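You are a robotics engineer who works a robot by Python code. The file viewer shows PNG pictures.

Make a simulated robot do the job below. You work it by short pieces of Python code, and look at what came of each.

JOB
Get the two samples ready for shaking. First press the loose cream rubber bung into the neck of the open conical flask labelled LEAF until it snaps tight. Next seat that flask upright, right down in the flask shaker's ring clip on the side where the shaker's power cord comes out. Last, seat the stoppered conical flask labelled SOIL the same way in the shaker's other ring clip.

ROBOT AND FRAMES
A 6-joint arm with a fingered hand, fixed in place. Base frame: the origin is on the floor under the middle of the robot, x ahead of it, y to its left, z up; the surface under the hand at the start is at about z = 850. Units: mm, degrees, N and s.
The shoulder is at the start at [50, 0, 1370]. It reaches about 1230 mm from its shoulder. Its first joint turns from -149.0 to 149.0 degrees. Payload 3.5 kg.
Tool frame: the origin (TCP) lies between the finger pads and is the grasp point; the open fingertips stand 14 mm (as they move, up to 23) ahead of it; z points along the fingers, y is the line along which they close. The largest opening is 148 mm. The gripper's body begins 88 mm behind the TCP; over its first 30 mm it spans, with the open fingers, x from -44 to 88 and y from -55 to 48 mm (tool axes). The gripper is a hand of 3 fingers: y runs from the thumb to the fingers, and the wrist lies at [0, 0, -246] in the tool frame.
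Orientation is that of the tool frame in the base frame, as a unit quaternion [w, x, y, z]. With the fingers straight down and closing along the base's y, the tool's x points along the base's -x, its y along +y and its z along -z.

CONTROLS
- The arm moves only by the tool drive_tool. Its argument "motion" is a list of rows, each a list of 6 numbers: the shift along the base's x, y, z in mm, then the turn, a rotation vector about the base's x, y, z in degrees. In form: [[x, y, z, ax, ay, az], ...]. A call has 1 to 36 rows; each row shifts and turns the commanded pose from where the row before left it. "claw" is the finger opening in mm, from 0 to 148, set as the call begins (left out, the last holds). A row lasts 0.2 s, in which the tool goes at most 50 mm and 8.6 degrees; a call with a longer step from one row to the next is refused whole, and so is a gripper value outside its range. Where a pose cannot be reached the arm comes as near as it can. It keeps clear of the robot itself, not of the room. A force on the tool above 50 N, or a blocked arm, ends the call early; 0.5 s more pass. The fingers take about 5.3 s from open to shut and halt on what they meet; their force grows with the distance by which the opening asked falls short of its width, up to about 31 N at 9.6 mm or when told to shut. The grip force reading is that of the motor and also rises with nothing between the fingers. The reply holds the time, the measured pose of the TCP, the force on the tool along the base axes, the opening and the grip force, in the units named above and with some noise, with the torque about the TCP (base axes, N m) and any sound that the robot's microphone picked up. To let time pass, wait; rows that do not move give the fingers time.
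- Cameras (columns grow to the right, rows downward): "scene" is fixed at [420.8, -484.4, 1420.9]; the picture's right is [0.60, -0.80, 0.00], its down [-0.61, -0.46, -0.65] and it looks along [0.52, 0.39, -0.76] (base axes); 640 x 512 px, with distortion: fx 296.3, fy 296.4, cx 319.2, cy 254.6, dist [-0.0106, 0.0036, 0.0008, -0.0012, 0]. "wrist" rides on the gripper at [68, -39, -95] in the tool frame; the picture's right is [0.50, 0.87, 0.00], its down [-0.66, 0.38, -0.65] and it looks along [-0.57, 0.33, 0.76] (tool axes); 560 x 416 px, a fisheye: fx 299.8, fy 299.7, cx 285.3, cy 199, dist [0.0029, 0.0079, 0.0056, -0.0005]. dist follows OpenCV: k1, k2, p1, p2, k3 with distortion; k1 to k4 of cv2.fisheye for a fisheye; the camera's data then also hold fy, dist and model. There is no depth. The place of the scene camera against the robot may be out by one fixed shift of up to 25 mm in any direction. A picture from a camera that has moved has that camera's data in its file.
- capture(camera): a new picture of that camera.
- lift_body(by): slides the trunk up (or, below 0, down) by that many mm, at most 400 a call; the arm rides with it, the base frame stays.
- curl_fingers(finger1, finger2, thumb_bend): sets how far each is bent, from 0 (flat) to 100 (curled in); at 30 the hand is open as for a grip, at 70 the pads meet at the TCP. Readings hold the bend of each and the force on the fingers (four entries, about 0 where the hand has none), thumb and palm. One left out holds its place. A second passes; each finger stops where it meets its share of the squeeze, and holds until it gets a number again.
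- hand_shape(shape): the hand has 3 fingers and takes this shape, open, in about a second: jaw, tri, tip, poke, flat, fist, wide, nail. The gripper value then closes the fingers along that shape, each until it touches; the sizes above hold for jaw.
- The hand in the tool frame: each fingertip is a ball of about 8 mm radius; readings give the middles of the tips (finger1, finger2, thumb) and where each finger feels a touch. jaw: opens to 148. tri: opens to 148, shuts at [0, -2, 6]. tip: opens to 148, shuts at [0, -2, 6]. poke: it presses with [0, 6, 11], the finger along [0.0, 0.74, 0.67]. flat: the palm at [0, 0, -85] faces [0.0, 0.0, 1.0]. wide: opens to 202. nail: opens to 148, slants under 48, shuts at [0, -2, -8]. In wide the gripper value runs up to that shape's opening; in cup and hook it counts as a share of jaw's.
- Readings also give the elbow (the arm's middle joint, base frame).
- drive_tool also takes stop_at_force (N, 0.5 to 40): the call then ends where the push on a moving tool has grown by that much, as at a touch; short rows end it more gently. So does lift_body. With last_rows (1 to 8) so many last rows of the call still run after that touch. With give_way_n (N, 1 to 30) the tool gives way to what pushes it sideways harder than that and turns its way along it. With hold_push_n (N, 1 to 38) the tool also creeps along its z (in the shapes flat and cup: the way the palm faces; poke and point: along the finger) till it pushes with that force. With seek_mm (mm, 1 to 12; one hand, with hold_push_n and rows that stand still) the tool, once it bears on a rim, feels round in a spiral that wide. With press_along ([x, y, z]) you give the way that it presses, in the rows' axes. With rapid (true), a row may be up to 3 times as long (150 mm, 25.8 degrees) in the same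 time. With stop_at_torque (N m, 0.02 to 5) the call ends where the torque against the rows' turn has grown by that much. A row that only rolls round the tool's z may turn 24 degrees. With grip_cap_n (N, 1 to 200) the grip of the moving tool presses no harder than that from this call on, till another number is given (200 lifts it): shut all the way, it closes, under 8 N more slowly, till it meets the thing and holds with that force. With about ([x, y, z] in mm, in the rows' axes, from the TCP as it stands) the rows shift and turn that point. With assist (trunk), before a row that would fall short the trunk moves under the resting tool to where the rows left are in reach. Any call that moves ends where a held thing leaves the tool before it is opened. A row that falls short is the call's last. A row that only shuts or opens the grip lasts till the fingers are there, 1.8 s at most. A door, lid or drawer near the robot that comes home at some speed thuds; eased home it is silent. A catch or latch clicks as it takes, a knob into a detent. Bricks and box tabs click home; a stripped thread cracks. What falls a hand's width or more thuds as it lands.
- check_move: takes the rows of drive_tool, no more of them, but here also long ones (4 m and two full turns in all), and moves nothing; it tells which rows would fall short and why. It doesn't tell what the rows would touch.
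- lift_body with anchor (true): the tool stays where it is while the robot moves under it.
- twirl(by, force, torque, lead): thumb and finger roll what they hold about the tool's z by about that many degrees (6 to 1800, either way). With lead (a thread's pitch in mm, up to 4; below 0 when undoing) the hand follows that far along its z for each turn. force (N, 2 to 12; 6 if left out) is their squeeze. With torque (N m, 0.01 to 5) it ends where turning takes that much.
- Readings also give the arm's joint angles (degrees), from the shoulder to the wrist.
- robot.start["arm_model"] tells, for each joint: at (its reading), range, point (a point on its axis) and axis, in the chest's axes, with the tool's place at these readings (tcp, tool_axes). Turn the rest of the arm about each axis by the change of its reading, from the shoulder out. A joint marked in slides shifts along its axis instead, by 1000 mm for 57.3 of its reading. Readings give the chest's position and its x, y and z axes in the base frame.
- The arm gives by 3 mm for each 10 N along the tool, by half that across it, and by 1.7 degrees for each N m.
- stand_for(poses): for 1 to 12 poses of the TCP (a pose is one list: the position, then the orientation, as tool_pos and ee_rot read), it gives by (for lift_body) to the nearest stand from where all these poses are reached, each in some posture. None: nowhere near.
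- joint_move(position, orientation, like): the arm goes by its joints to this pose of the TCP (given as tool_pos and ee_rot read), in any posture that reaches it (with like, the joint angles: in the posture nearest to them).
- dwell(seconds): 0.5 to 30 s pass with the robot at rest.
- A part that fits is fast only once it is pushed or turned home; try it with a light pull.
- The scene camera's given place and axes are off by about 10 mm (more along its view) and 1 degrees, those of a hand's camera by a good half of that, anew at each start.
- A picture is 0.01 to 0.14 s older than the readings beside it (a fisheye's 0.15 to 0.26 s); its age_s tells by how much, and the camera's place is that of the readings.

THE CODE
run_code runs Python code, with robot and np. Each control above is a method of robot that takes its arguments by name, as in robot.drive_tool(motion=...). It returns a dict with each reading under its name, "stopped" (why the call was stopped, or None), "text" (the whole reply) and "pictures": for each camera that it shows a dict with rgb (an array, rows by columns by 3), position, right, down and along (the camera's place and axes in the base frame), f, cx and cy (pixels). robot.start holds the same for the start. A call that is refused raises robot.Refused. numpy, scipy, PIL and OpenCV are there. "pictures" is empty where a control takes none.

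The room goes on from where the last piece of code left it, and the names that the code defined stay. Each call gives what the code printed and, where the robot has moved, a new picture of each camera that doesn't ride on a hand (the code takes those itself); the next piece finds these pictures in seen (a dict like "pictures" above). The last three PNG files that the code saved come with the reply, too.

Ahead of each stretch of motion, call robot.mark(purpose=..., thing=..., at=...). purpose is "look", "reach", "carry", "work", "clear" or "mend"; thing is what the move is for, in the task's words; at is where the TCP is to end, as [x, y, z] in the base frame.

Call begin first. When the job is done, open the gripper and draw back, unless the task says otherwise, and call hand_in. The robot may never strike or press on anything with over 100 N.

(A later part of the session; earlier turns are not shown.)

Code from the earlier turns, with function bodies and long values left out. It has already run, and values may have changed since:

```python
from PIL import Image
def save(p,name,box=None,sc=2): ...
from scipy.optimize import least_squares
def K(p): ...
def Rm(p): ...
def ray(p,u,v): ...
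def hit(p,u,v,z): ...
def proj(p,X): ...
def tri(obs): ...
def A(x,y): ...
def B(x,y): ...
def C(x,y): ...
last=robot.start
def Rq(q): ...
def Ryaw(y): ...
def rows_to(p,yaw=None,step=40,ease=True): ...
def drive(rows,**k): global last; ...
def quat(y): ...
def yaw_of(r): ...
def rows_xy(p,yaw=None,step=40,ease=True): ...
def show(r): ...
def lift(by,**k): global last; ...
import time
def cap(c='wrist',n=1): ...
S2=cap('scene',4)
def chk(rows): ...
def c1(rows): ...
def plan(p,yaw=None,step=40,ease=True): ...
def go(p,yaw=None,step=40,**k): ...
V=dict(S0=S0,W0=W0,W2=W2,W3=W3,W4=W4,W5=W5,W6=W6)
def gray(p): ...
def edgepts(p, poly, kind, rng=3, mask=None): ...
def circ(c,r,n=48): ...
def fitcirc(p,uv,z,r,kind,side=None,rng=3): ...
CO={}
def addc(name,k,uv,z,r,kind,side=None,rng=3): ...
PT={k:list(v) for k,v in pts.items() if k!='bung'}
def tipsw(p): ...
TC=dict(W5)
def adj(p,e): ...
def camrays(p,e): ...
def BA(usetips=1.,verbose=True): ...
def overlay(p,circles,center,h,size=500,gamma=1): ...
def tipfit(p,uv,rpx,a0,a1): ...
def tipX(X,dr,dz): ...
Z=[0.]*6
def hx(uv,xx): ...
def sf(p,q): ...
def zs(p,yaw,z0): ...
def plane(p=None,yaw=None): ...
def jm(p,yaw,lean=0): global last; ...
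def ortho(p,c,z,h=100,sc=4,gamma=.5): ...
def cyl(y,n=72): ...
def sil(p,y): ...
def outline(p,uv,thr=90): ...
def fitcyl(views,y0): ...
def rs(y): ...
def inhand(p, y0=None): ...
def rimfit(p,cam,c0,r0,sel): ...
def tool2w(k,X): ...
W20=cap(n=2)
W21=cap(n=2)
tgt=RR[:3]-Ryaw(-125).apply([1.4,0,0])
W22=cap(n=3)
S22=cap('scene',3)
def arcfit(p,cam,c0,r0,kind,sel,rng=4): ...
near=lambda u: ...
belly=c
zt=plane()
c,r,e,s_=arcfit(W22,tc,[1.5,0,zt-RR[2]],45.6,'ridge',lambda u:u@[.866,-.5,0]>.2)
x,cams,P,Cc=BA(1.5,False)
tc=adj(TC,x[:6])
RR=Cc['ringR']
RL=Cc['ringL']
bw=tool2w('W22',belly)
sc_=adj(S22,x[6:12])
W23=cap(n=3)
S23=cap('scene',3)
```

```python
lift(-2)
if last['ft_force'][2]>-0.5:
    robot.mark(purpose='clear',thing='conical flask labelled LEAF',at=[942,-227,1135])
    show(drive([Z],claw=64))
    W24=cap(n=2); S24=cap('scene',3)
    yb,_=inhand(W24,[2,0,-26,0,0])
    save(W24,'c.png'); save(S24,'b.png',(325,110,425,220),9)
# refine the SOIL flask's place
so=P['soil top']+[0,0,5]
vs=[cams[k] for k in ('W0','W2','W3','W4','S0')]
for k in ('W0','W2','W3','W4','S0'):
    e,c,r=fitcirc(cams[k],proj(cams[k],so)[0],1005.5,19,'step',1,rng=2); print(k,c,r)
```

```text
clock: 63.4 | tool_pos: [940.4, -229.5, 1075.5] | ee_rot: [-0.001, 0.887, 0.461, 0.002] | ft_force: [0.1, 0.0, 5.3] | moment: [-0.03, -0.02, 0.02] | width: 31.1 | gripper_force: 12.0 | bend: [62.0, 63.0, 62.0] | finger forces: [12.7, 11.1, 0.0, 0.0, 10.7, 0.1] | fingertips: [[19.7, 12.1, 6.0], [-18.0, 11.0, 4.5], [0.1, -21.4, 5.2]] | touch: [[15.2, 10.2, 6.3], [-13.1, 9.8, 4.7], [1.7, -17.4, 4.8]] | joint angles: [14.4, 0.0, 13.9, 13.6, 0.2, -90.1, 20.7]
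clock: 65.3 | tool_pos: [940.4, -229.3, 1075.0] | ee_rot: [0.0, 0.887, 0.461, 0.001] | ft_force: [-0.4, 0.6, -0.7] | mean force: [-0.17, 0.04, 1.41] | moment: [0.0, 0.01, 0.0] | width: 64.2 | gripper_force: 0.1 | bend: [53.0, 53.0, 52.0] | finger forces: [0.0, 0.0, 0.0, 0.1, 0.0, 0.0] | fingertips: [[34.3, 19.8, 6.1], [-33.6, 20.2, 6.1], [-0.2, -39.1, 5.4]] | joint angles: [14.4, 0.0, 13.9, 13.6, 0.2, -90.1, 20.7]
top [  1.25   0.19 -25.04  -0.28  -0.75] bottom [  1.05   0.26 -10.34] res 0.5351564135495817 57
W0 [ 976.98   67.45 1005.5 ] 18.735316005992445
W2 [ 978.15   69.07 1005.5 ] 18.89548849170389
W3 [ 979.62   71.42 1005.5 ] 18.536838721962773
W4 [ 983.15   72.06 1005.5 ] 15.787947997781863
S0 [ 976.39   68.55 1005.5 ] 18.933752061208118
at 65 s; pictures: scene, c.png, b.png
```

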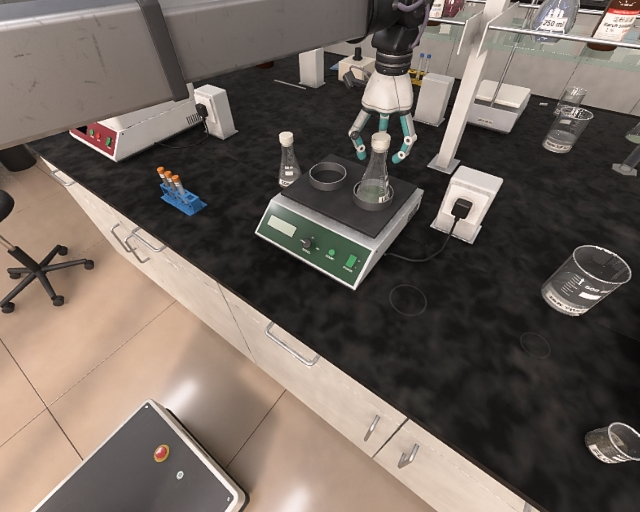

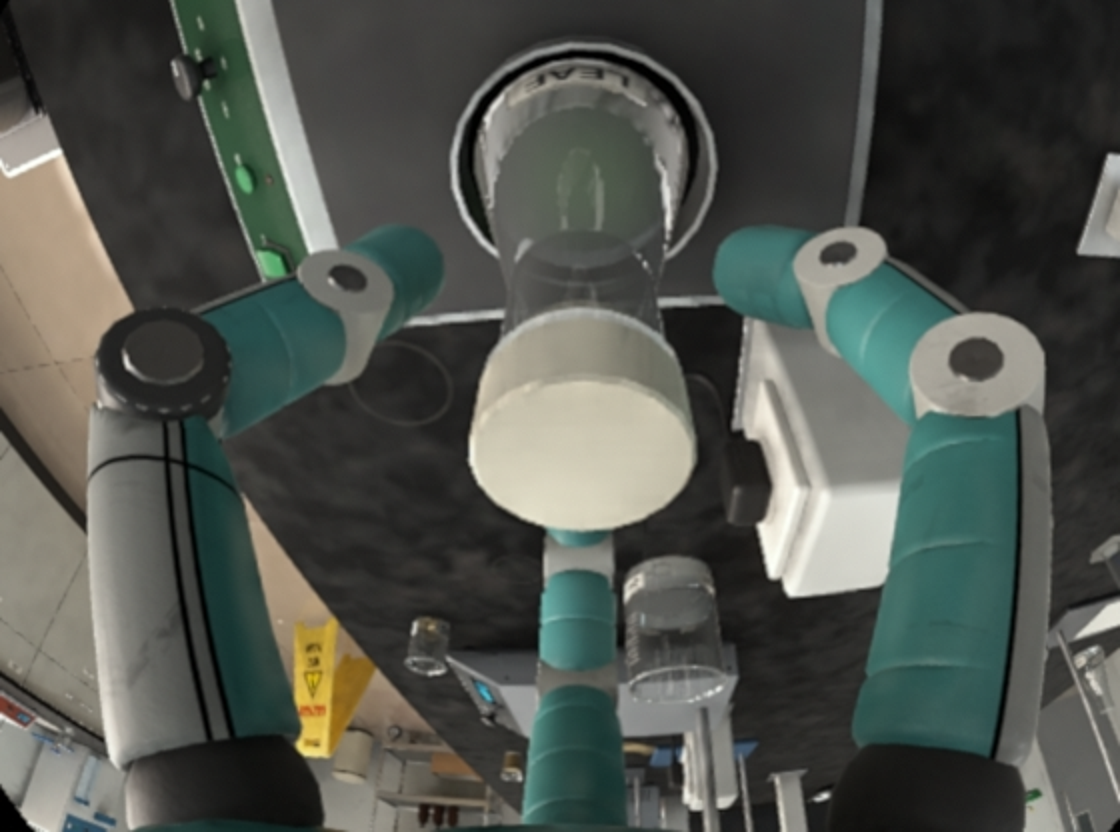

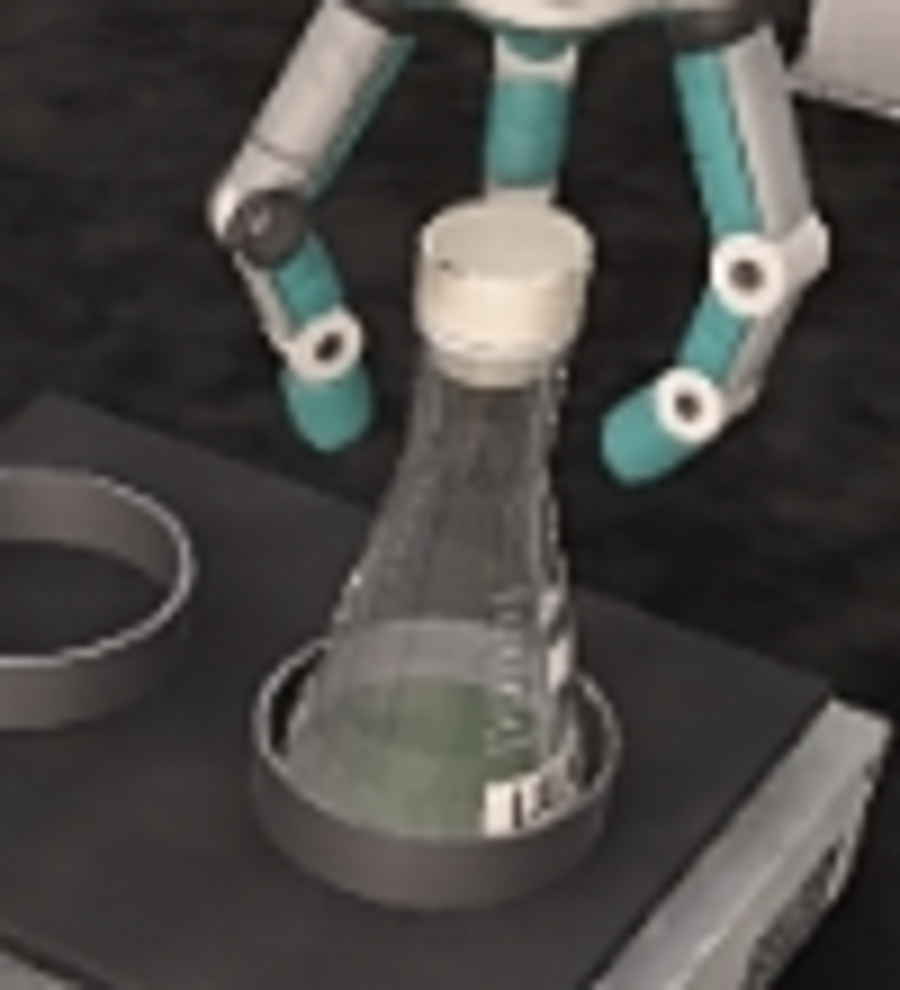

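```python
lift(57)
robot.mark(purpose='reach',thing='conical flask labelled SOIL',at=[976,68,981])
jm([976,68],-110)
W25=cap(n=3); S25=cap('scene',3)
w=adj(W25,x[:6]); 
for z in (1004.5,1006):
    e,c,r=fitcirc(w,proj(w,[976,68,z])[0],z,19,'step',1,rng=6); print(c,r)
save(W25,'c.png')
```

```text
clock: 66.5 | tool_pos: [941.7, -228.1, 1133.3] | ee_rot: [0.0, 0.887, 0.461, 0.001] | ft_force: [0.1, -1.6, -0.2] | moment: [-0.01, 0.01, 0.01] | width: 64.3 | gripper_force: 0.0 | bend: [53.0, 53.0, 52.0] | finger forces: [0.0, 0.0, 0.1, 0.0, 0.0, 0.0] | fingertips: [[35.7, 20.1, 6.3], [-33.6, 20.2, 6.1], [-0.2, -39.1, 5.4]] | joint angles: [14.4, 0.0, 13.9, 13.6, 0.2, -90.1, 20.7]
clock: 68.4 | tool_pos: [975.7, 68.6, 1133.5] | ee_rot: [-0.001, 0.818, 0.575, -0.001] | ft_force: [-0.7, -0.3, -0.1] | moment: [0.02, -0.01, 0.02] | width: 64.3 | gripper_force: 0.0 | bend: [53.0, 53.0, 52.0] | finger forces: [0.0, 0.0, 0.1, 0.0, 0.0, 0.0] | fingertips: [[35.7, 20.1, 6.3], [-33.6, 20.2, 6.1], [-0.2, -39.1, 5.4]] | joint angles: [-4.2, 0.0, 14.1, 13.9, 0.0, -90.1, 24.1]
[ 977.06   67.07 1004.5 ] 18.966780397203486
[ 976.98   67.58 1006.  ] 18.851634361630712
at 68 s; pictures: scene, c.png
```

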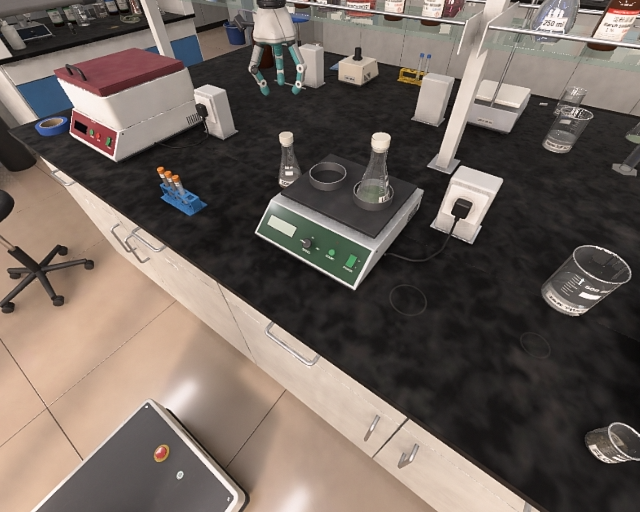

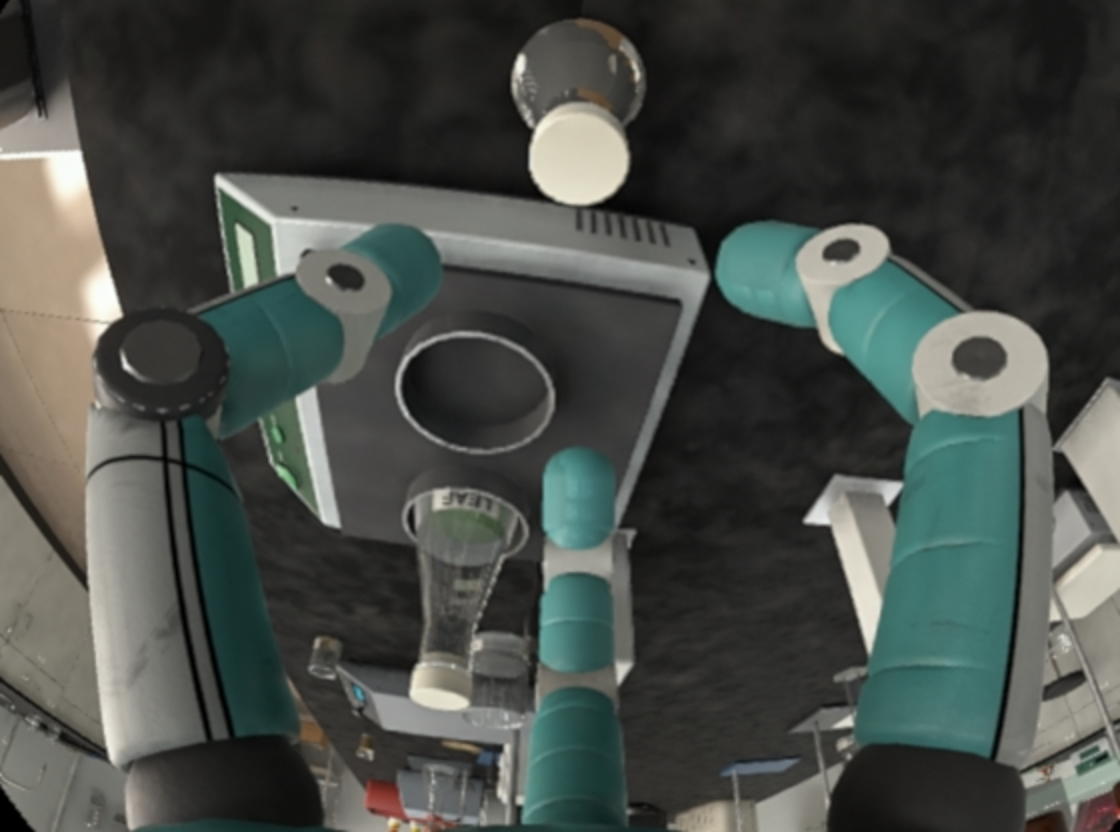

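```python
lift(981-plane())
W26=cap(n=2); S26=cap('scene',2)
yb,_=inhand(W26,[1,1,-24,0,0])
save(W26,'c.png')
V['W25']=W25
w=adj(W25,x[:6]); CO['ringL']['W25']=fitcirc(w,proj(w,RL[:3])[0],RL[2],RL[3],'ridge')[0]
x,cams,P,Cc=BA(1.5,False); tc=adj(TC,x[:6]); RR=Cc['ringR']; RL=Cc['ringL']; print(RR,RL)
```

```text
clock: 70.6 | tool_pos: [976.2, 67.9, 981.5] | ee_rot: [-0.001, 0.818, 0.575, -0.001] | ft_force: [-0.2, 0.4, 0.2] | moment: [0.0, 0.01, -0.02] | width: 64.3 | gripper_force: 0.3 | bend: [53.0, 53.0, 52.0] | finger forces: [0.0, 0.1, 0.1, 0.0, 0.1, 0.1] | fingertips: [[35.7, 20.1, 6.3], [-33.6, 20.2, 6.1], [-0.2, -39.1, 5.4]] | joint angles: [-4.2, 0.0, 14.1, 13.9, 0.1, -90.1, 24.0]
top [ -1.3   -0.39 -24.05  -1.59  -0.59] bottom [-1.46  0.02 -9.36] res 0.5662487491048296 58
[ 943.24 -226.77  967.35   45.76] [943.61 -94.66 966.97  45.55]
at 71 s; pictures: scene, c.png
```

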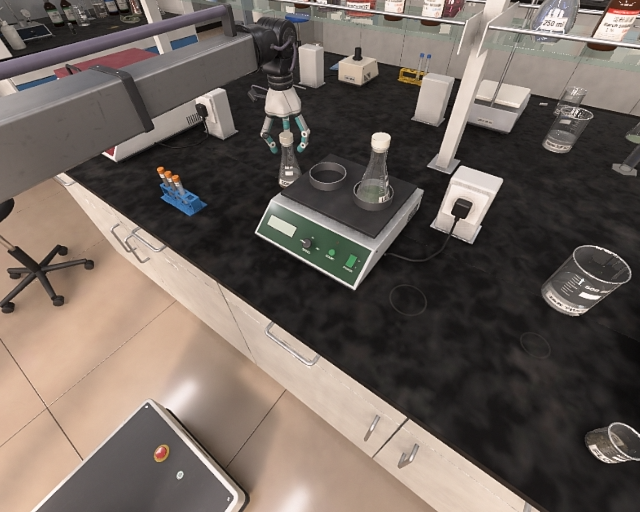

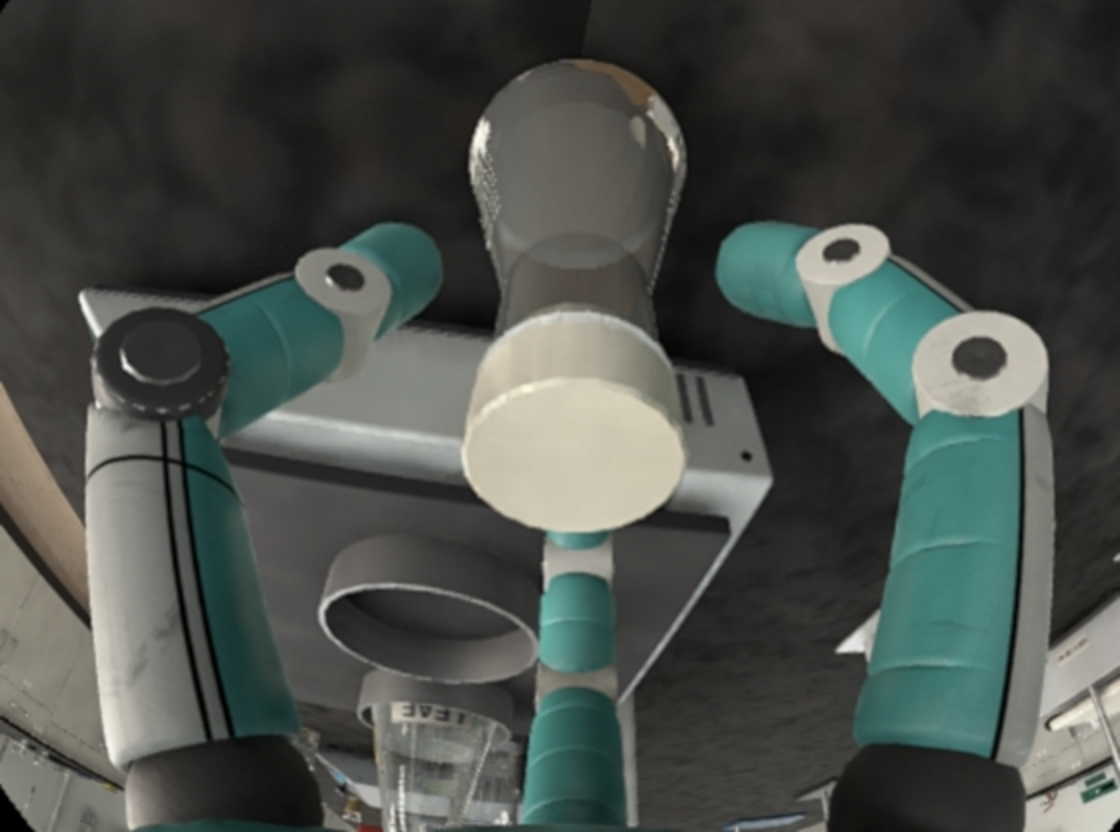

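```python
show(drive([Z]*9,claw=0,grip_cap_n=12))
assert 26<last['width']<36 and last['gripper_force']>5
robot.mark(purpose='carry',thing='conical flask labelled SOIL',at=[float(RL[0]),float(RL[1]),1075])
lift(145)
assert last['width']>25 and not last['stopped']
W27=cap(n=2)
belly,r,e,s_=arcfit(W27,tc,[0,-1,117],39.5,'step',near); print('belly',belly,r,s_)
o=np.r_[belly[:2]-[1.0,-.6],0] if np.linalg.norm(belly[:2])<6 else np.zeros(3)
jm(RL[:3]-Ryaw(-118).apply(o),-118)
time.sleep(.5)
W28=cap(n=3); S28=cap('scene',3)
yb,_=inhand(W28,[0,0,-24,0,0])
belly,r,e,s_=arcfit(W28,tc,[0,-1,117],39.5,'step',near); print('belly',belly,r,s_)
c,r,e,s_=arcfit(W28,tc,[0,0,plane()-RL[2]],45.6,'ridge',lambda u:u@[.866,-.5,0]>.2); print('ring',c,r,s_)
save(W28,'c.png'); save(S28,'b.png',(280,90,400,210),8)
```

```text
clock: 74.2 | tool_pos: [976.4, 68.0, 981.2] | ee_rot: [-0.001, 0.818, 0.575, -0.001] | ft_force: [0.4, -0.5, 0.5] | mean force: [0.18, 0.1, 0.18] | moment: [0.05, 0.02, 0.0] | width: 31.2 | gripper_force: 8.6 | bend: [62.0, 63.0, 61.0] | finger forces: [7.1, 6.4, 0.1, 0.0, 6.4, 0.0] | fingertips: [[18.8, 10.6, 6.2], [-19.2, 11.1, 6.0], [0.4, -24.4, 5.4]] | touch: [[14.5, 8.0, 5.5], [-14.5, 8.1, 6.2], [-1.1, -18.4, 6.5]] | joint angles: [-4.2, 0.0, 14.1, 13.9, 0.1, -90.0, 24.0]
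clock: 76.4 | tool_pos: [976.9, 68.4, 1126.2] | ee_rot: [-0.001, 0.818, 0.575, -0.001] | ft_force: [0.2, 0.2, -1.5] | moment: [-0.01, -0.02, 0.03] | width: 31.1 | gripper_force: 11.7 | bend: [62.0, 63.0, 61.0] | finger forces: [10.3, 9.6, 0.0, 0.0, 10.6, 0.0] | fingertips: [[18.8, 10.6, 6.2], [-19.4, 11.6, 5.5], [0.3, -22.9, 4.9]] | touch: [[14.9, 9.3, 6.4], [-14.1, 9.1, 4.5], [-1.2, -18.7, 5.3]] | joint angles: [-4.2, 0.0, 14.1, 13.9, 0.1, -90.0, 24.0]
belly [  1.11  -2.14 117.  ] 38.70785041636548 0.20326457841123968
clock: 77.9 | tool_pos: [945.3, -96.7, 1127.1] | ee_rot: [-0.003, 0.857, 0.516, 0.001] | ft_force: [0.7, -1.2, -3.2] | moment: [0.03, 0.01, 0.01] | width: 31.1 | gripper_force: 12.2 | bend: [62.0, 63.0, 61.0] | finger forces: [10.2, 10.1, 0.1, 0.0, 10.4, 0.0] | fingertips: [[18.8, 10.6, 6.2], [-19.4, 11.6, 5.5], [0.3, -22.9, 4.9]] | touch: [[15.1, 9.0, 6.1], [-13.7, 9.0, 4.2], [-0.8, -17.6, 5.3]] | joint angles: [6.2, 0.0, 13.3, 13.1, 0.3, -90.1, 21.7]
top [  0.59  -0.6  -24.62   0.15  -0.29] bottom [ 0.51 -0.64 -9.92] res 0.4323395583289388 53
belly [  0.75  -1.68 117.  ] 38.90396966002207 0.14621975649741614
ring [ -0.91  -1.63 159.01] 45.48564030385552 0.07781564864207269
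at 78 s; pictures: scene, c.png, b.png
```

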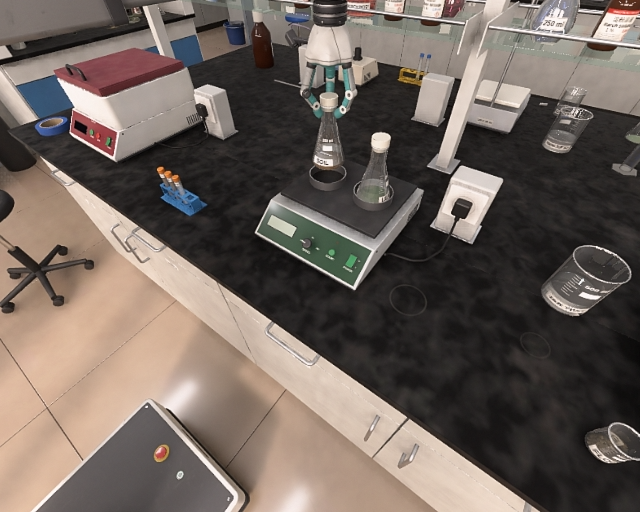

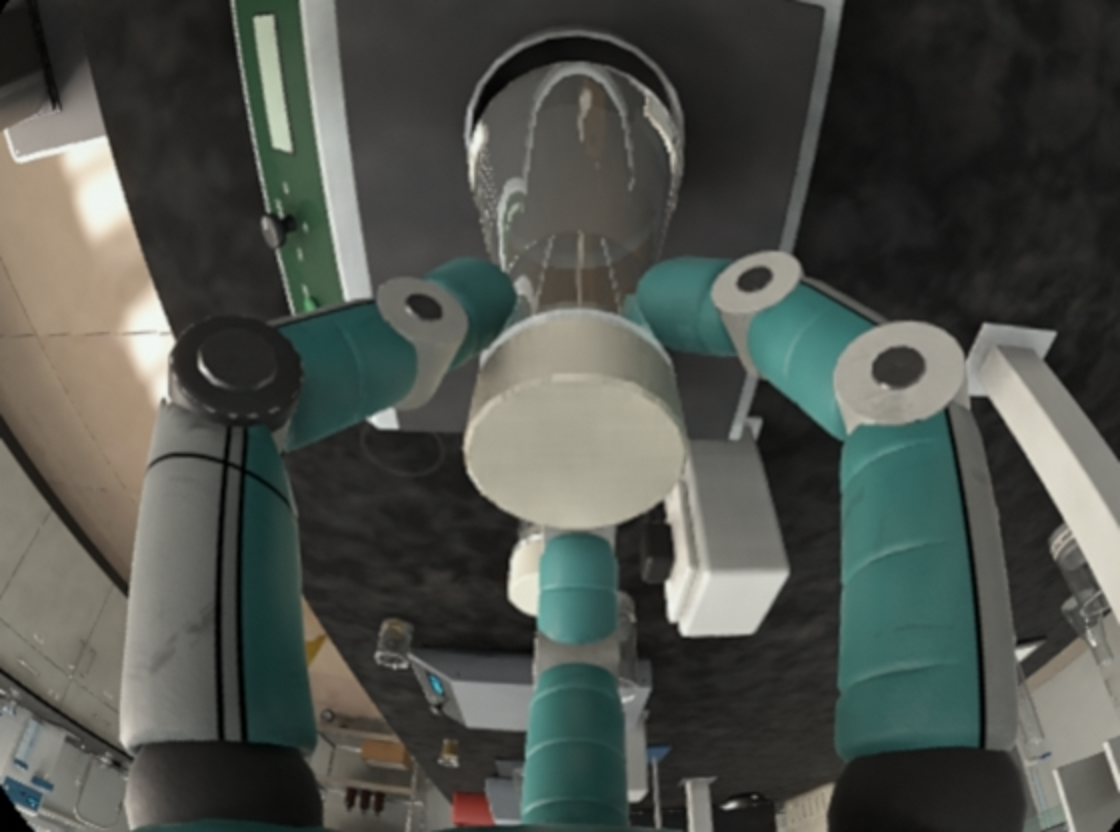

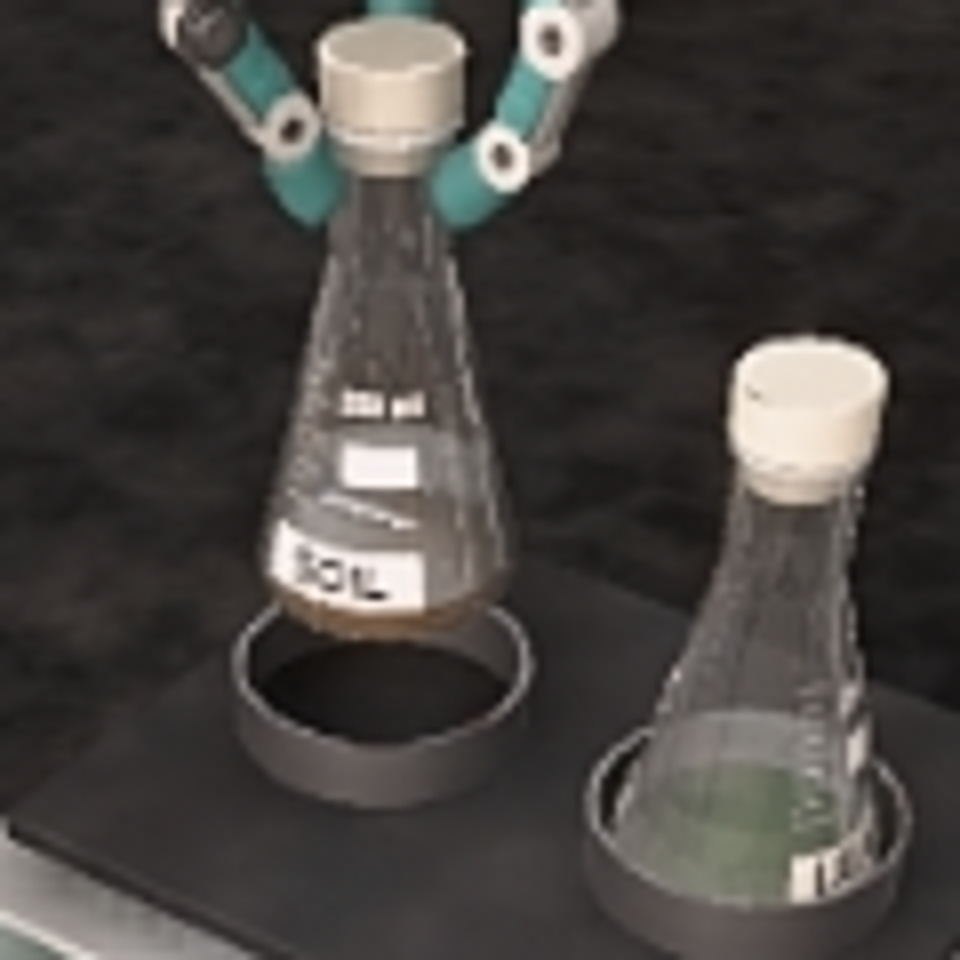

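```python
lift(1074.7-plane(),stop_at_force=14)
zt=plane(); print(zt)
if last['ft_force'][2]>-0.5 and zt<1077.5:
    robot.mark(purpose='clear',thing='conical flask labelled SOIL',at=[760,-80,1145])
    show(drive([Z],claw=70))
W29=cap(n=2); S29=cap('scene',3)
yb,_=inhand(W29,[0,0,-25,0,0])
save(W29,'c.png'); save(S29,'b.png',(280,90,400,210),8)
```

```text
clock: 81.5 | tool_pos: [944.8, -95.7, 1075.2] | ee_rot: [-0.001, 0.857, 0.516, 0.0] | ft_force: [-0.6, -0.4, 3.6] | moment: [-0.01, -0.02, 0.0] | width: 31.5 | gripper_force: 11.5 | bend: [63.0, 63.0, 61.0] | finger forces: [11.1, 11.3, 0.1, 0.1, 11.3, 0.0] | fingertips: [[18.8, 10.6, 6.2], [-19.4, 11.6, 5.5], [0.3, -22.9, 4.9]] | touch: [[14.6, 9.8, 6.4], [-14.4, 7.6, 4.7], [-0.4, -18.3, 4.8]] | joint angles: [6.2, 0.0, 13.3, 13.1, 0.2, -90.1, 21.8]
1074.825
clock: 83.5 | tool_pos: [945.7, -95.9, 1076.2] | ee_rot: [-0.003, 0.857, 0.516, 0.001] | ft_force: [-0.5, -0.5, 0.1] | mean force: [-0.02, -0.36, 1.51] | moment: [-0.04, 0.0, 0.03] | width: 70.1 | gripper_force: 0.2 | bend: [51.0, 52.0, 51.0] | finger forces: [0.0, 0.0, 0.0, 0.1, 0.1, 0.1] | fingertips: [[37.1, 20.9, 6.9], [-36.7, 20.7, 5.8], [0.7, -43.3, 6.1]] | joint angles: [6.2, 0.0, 13.3, 13.0, 0.2, -90.1, 21.8]
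top [ -0.42  -0.68 -25.32  -0.46  -0.42] bottom [ -0.52  -0.57 -10.62] res 0.7205534011009718 55
at 84 s; pictures: scene, c.png, b.png
```

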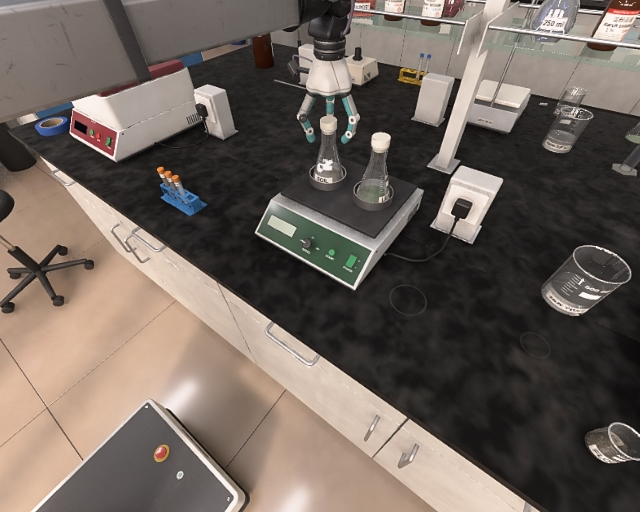

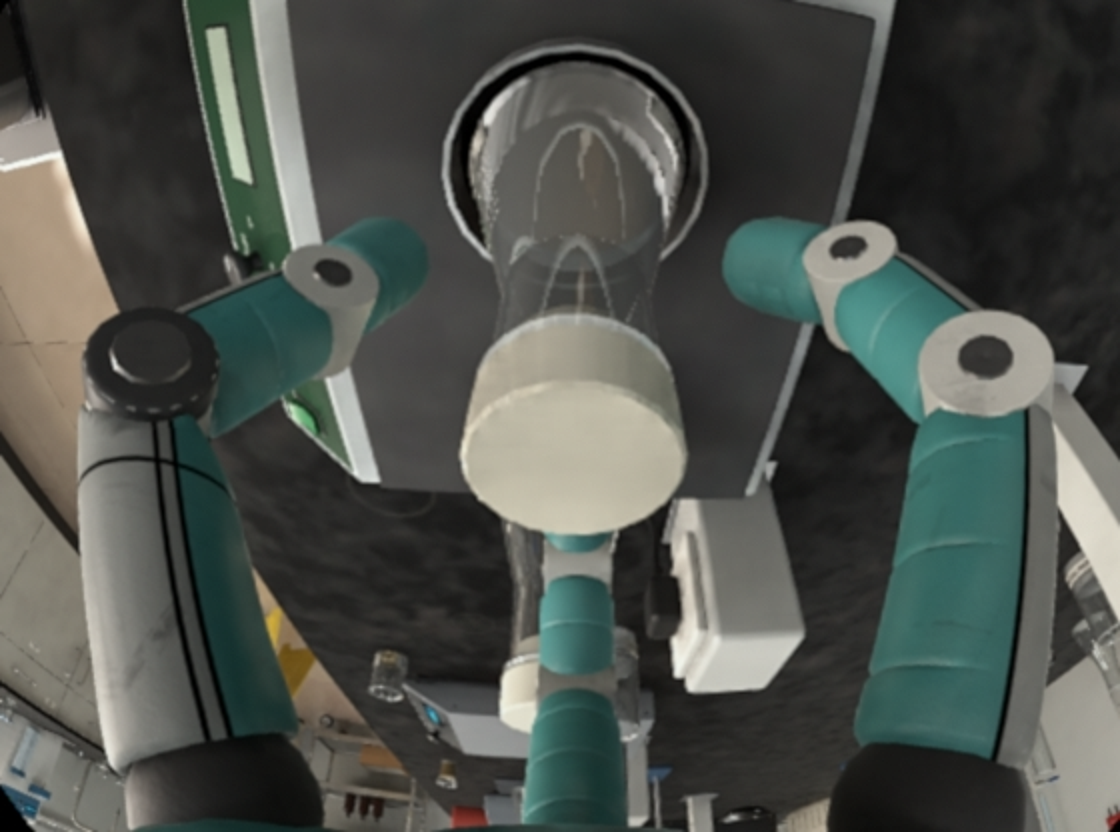

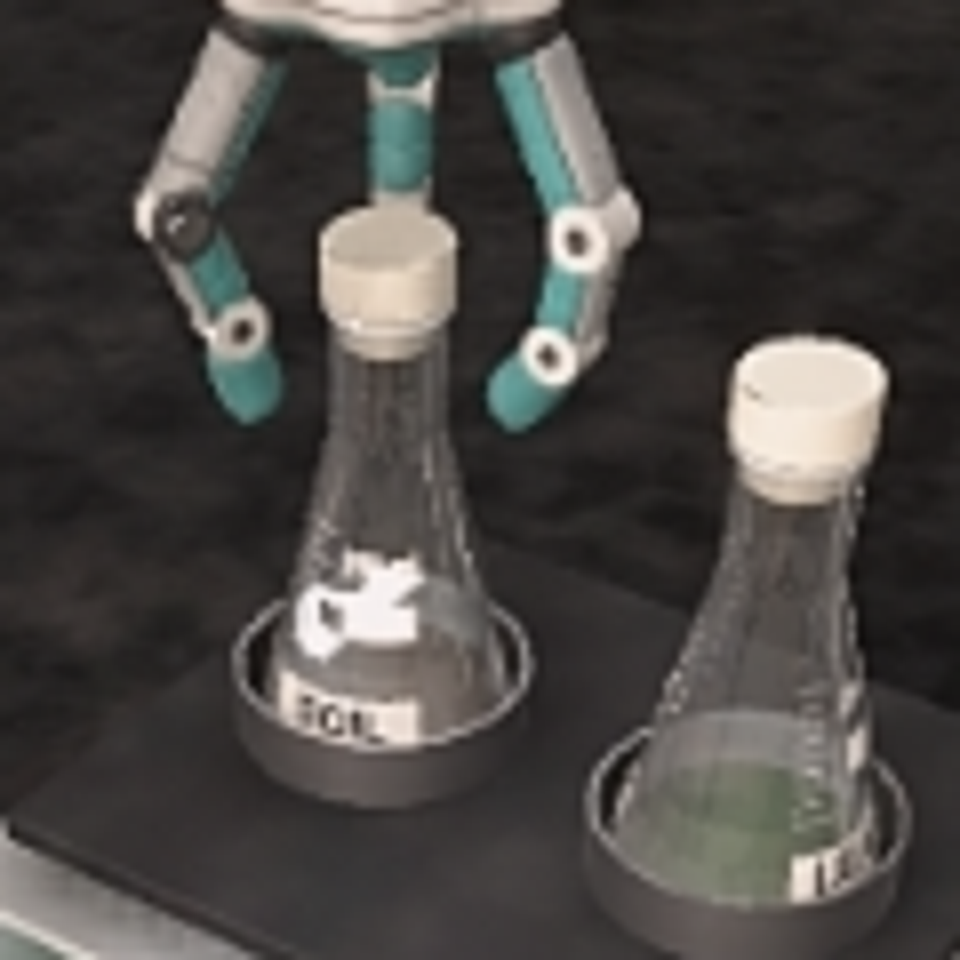

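```python
lift(70)
jm([760,-77],-118)
W30=cap(n=3); S30=cap('scene',3)
save(W30,'c.png'); save(S30,'b.png',(240,90,480,300),4.5)
d=np.abs(S30['rgb'].astype(int)-S2['rgb'].astype(int)).max(2)
Image.fromarray(np.clip(d*4,0,255).astype(np.uint8)).resize((960,768)).save('a.png')
```

```text
clock: 84.9 | tool_pos: [945.2, -95.6, 1146.4] | ee_rot: [-0.003, 0.857, 0.516, 0.001] | ft_force: [-0.6, -0.3, 0.2] | moment: [0.0, 0.04, -0.03] | width: 70.3 | gripper_force: 0.1 | bend: [51.0, 52.0, 51.0] | finger forces: [0.0, 0.1, 0.1, 0.1, 0.0, 0.1] | fingertips: [[37.1, 20.9, 6.9], [-36.7, 20.7, 5.8], [0.7, -43.3, 6.1]] | joint angles: [6.2, 0.0, 13.3, 13.1, 0.2, -90.1, 21.8]
clock: 86.4 | tool_pos: [758.9, -77.6, 1145.5] | ee_rot: [-0.002, 0.857, 0.516, 0.001] | ft_force: [1.1, 1.0, -0.2] | moment: [0.0, -0.01, -0.02] | width: 70.4 | gripper_force: 0.0 | bend: [51.0, 51.0, 51.0] | finger forces: [0.1, 0.0, 0.0, 0.0, 0.0, 0.0] | fingertips: [[37.1, 20.9, 6.9], [-36.7, 20.7, 5.8], [0.7, -43.3, 6.1]] | joint angles: [6.3, 0.0, 8.0, 7.7, 0.2, -90.0, 21.6]
at 86 s; pictures: scene, c.png, b.png, a.png
```

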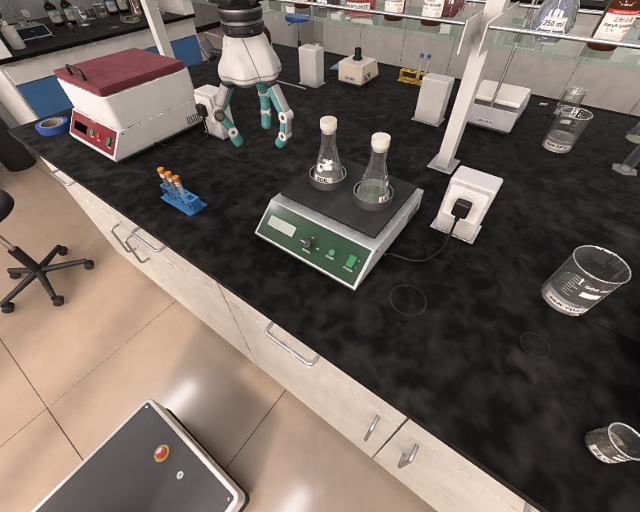

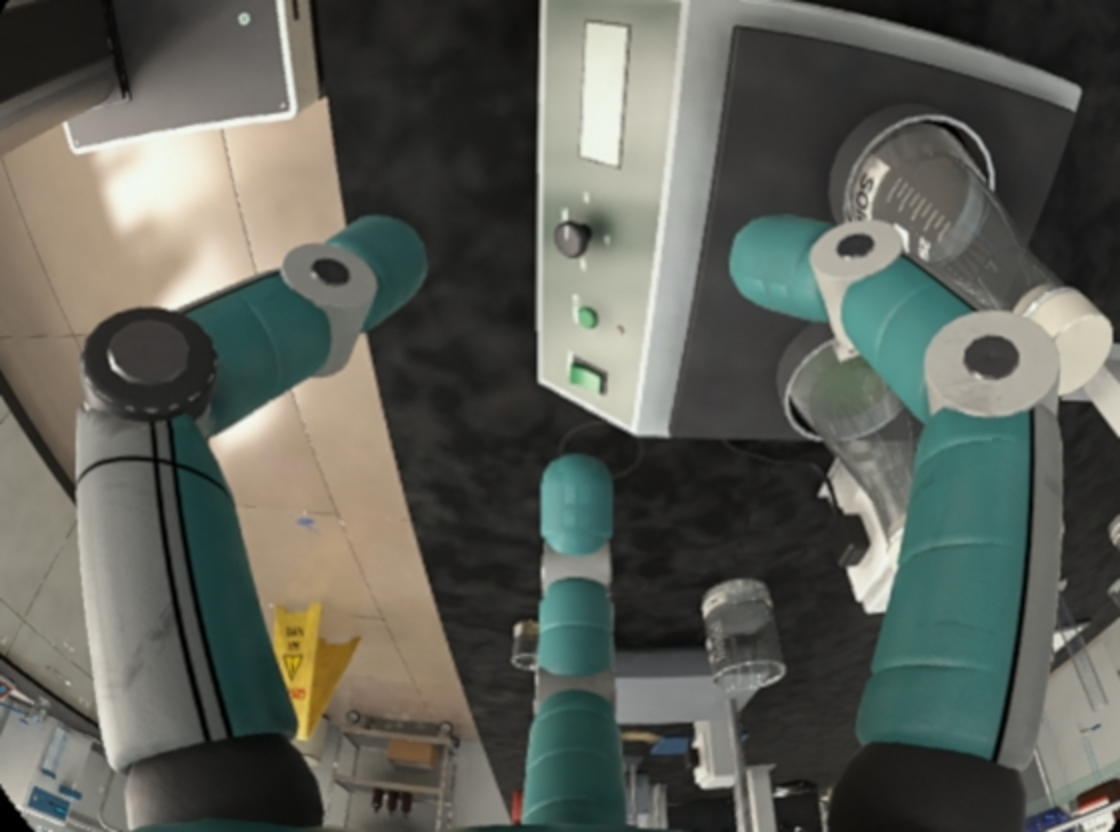

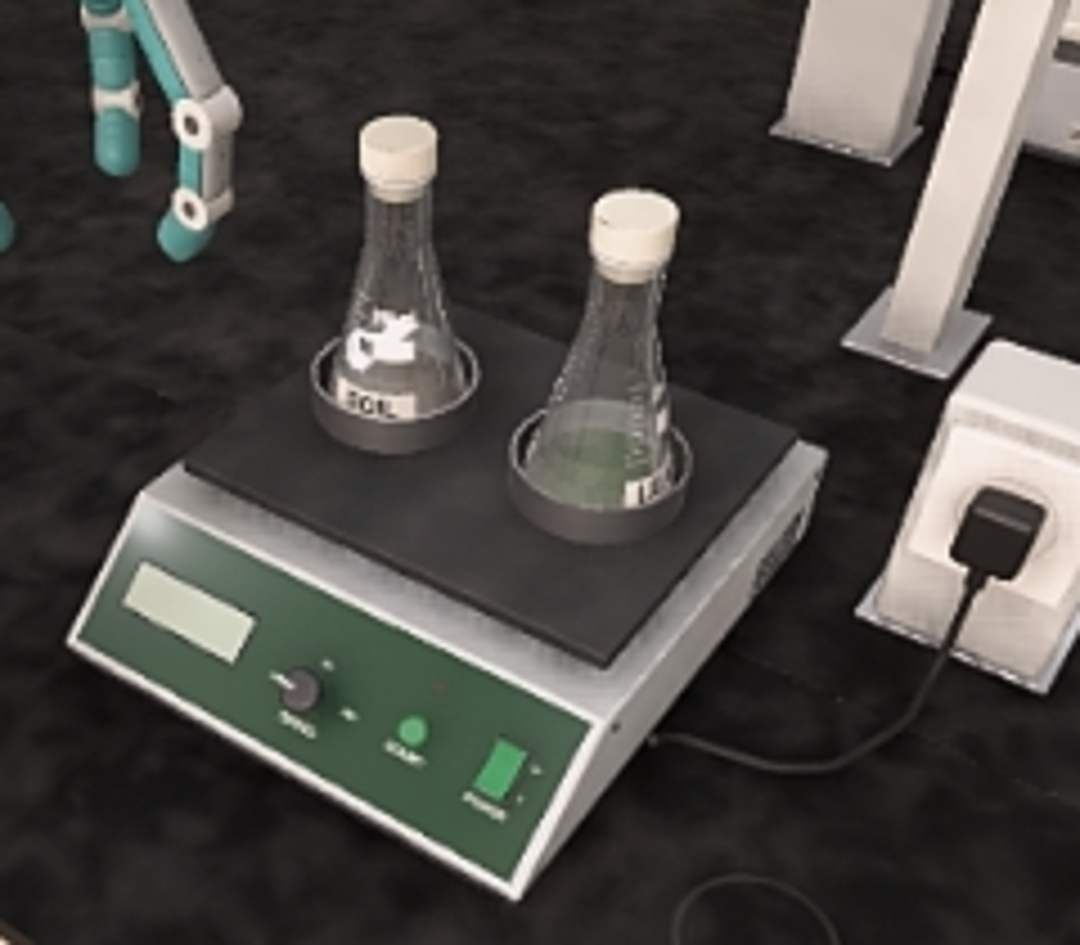

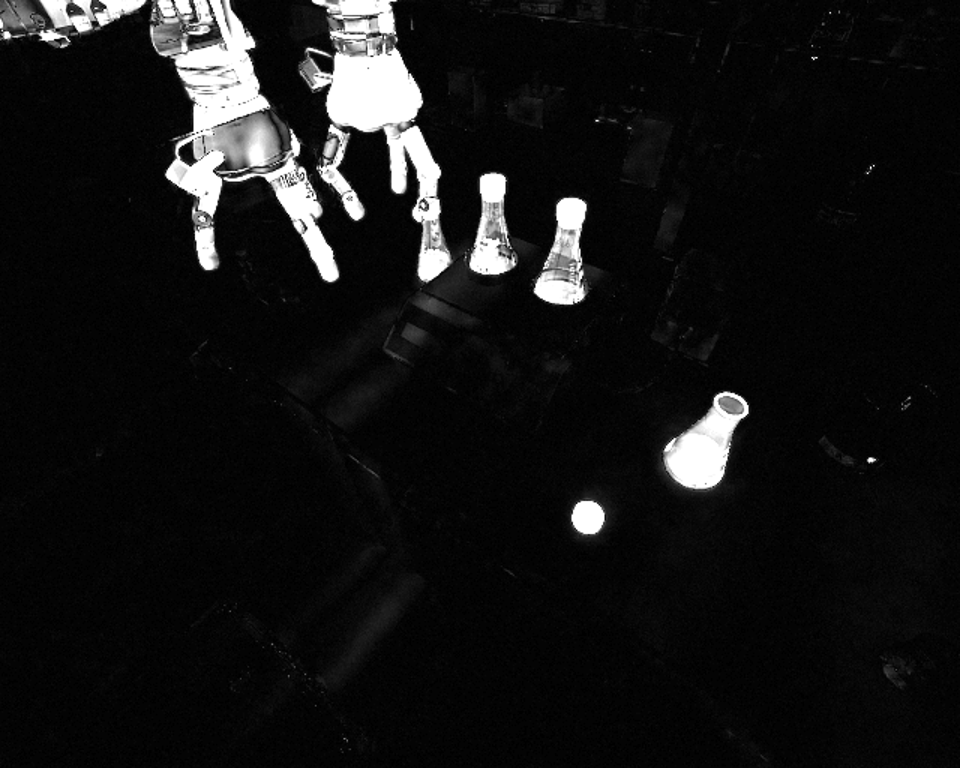

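Request:
hand_in()

```text
Handed in.
```

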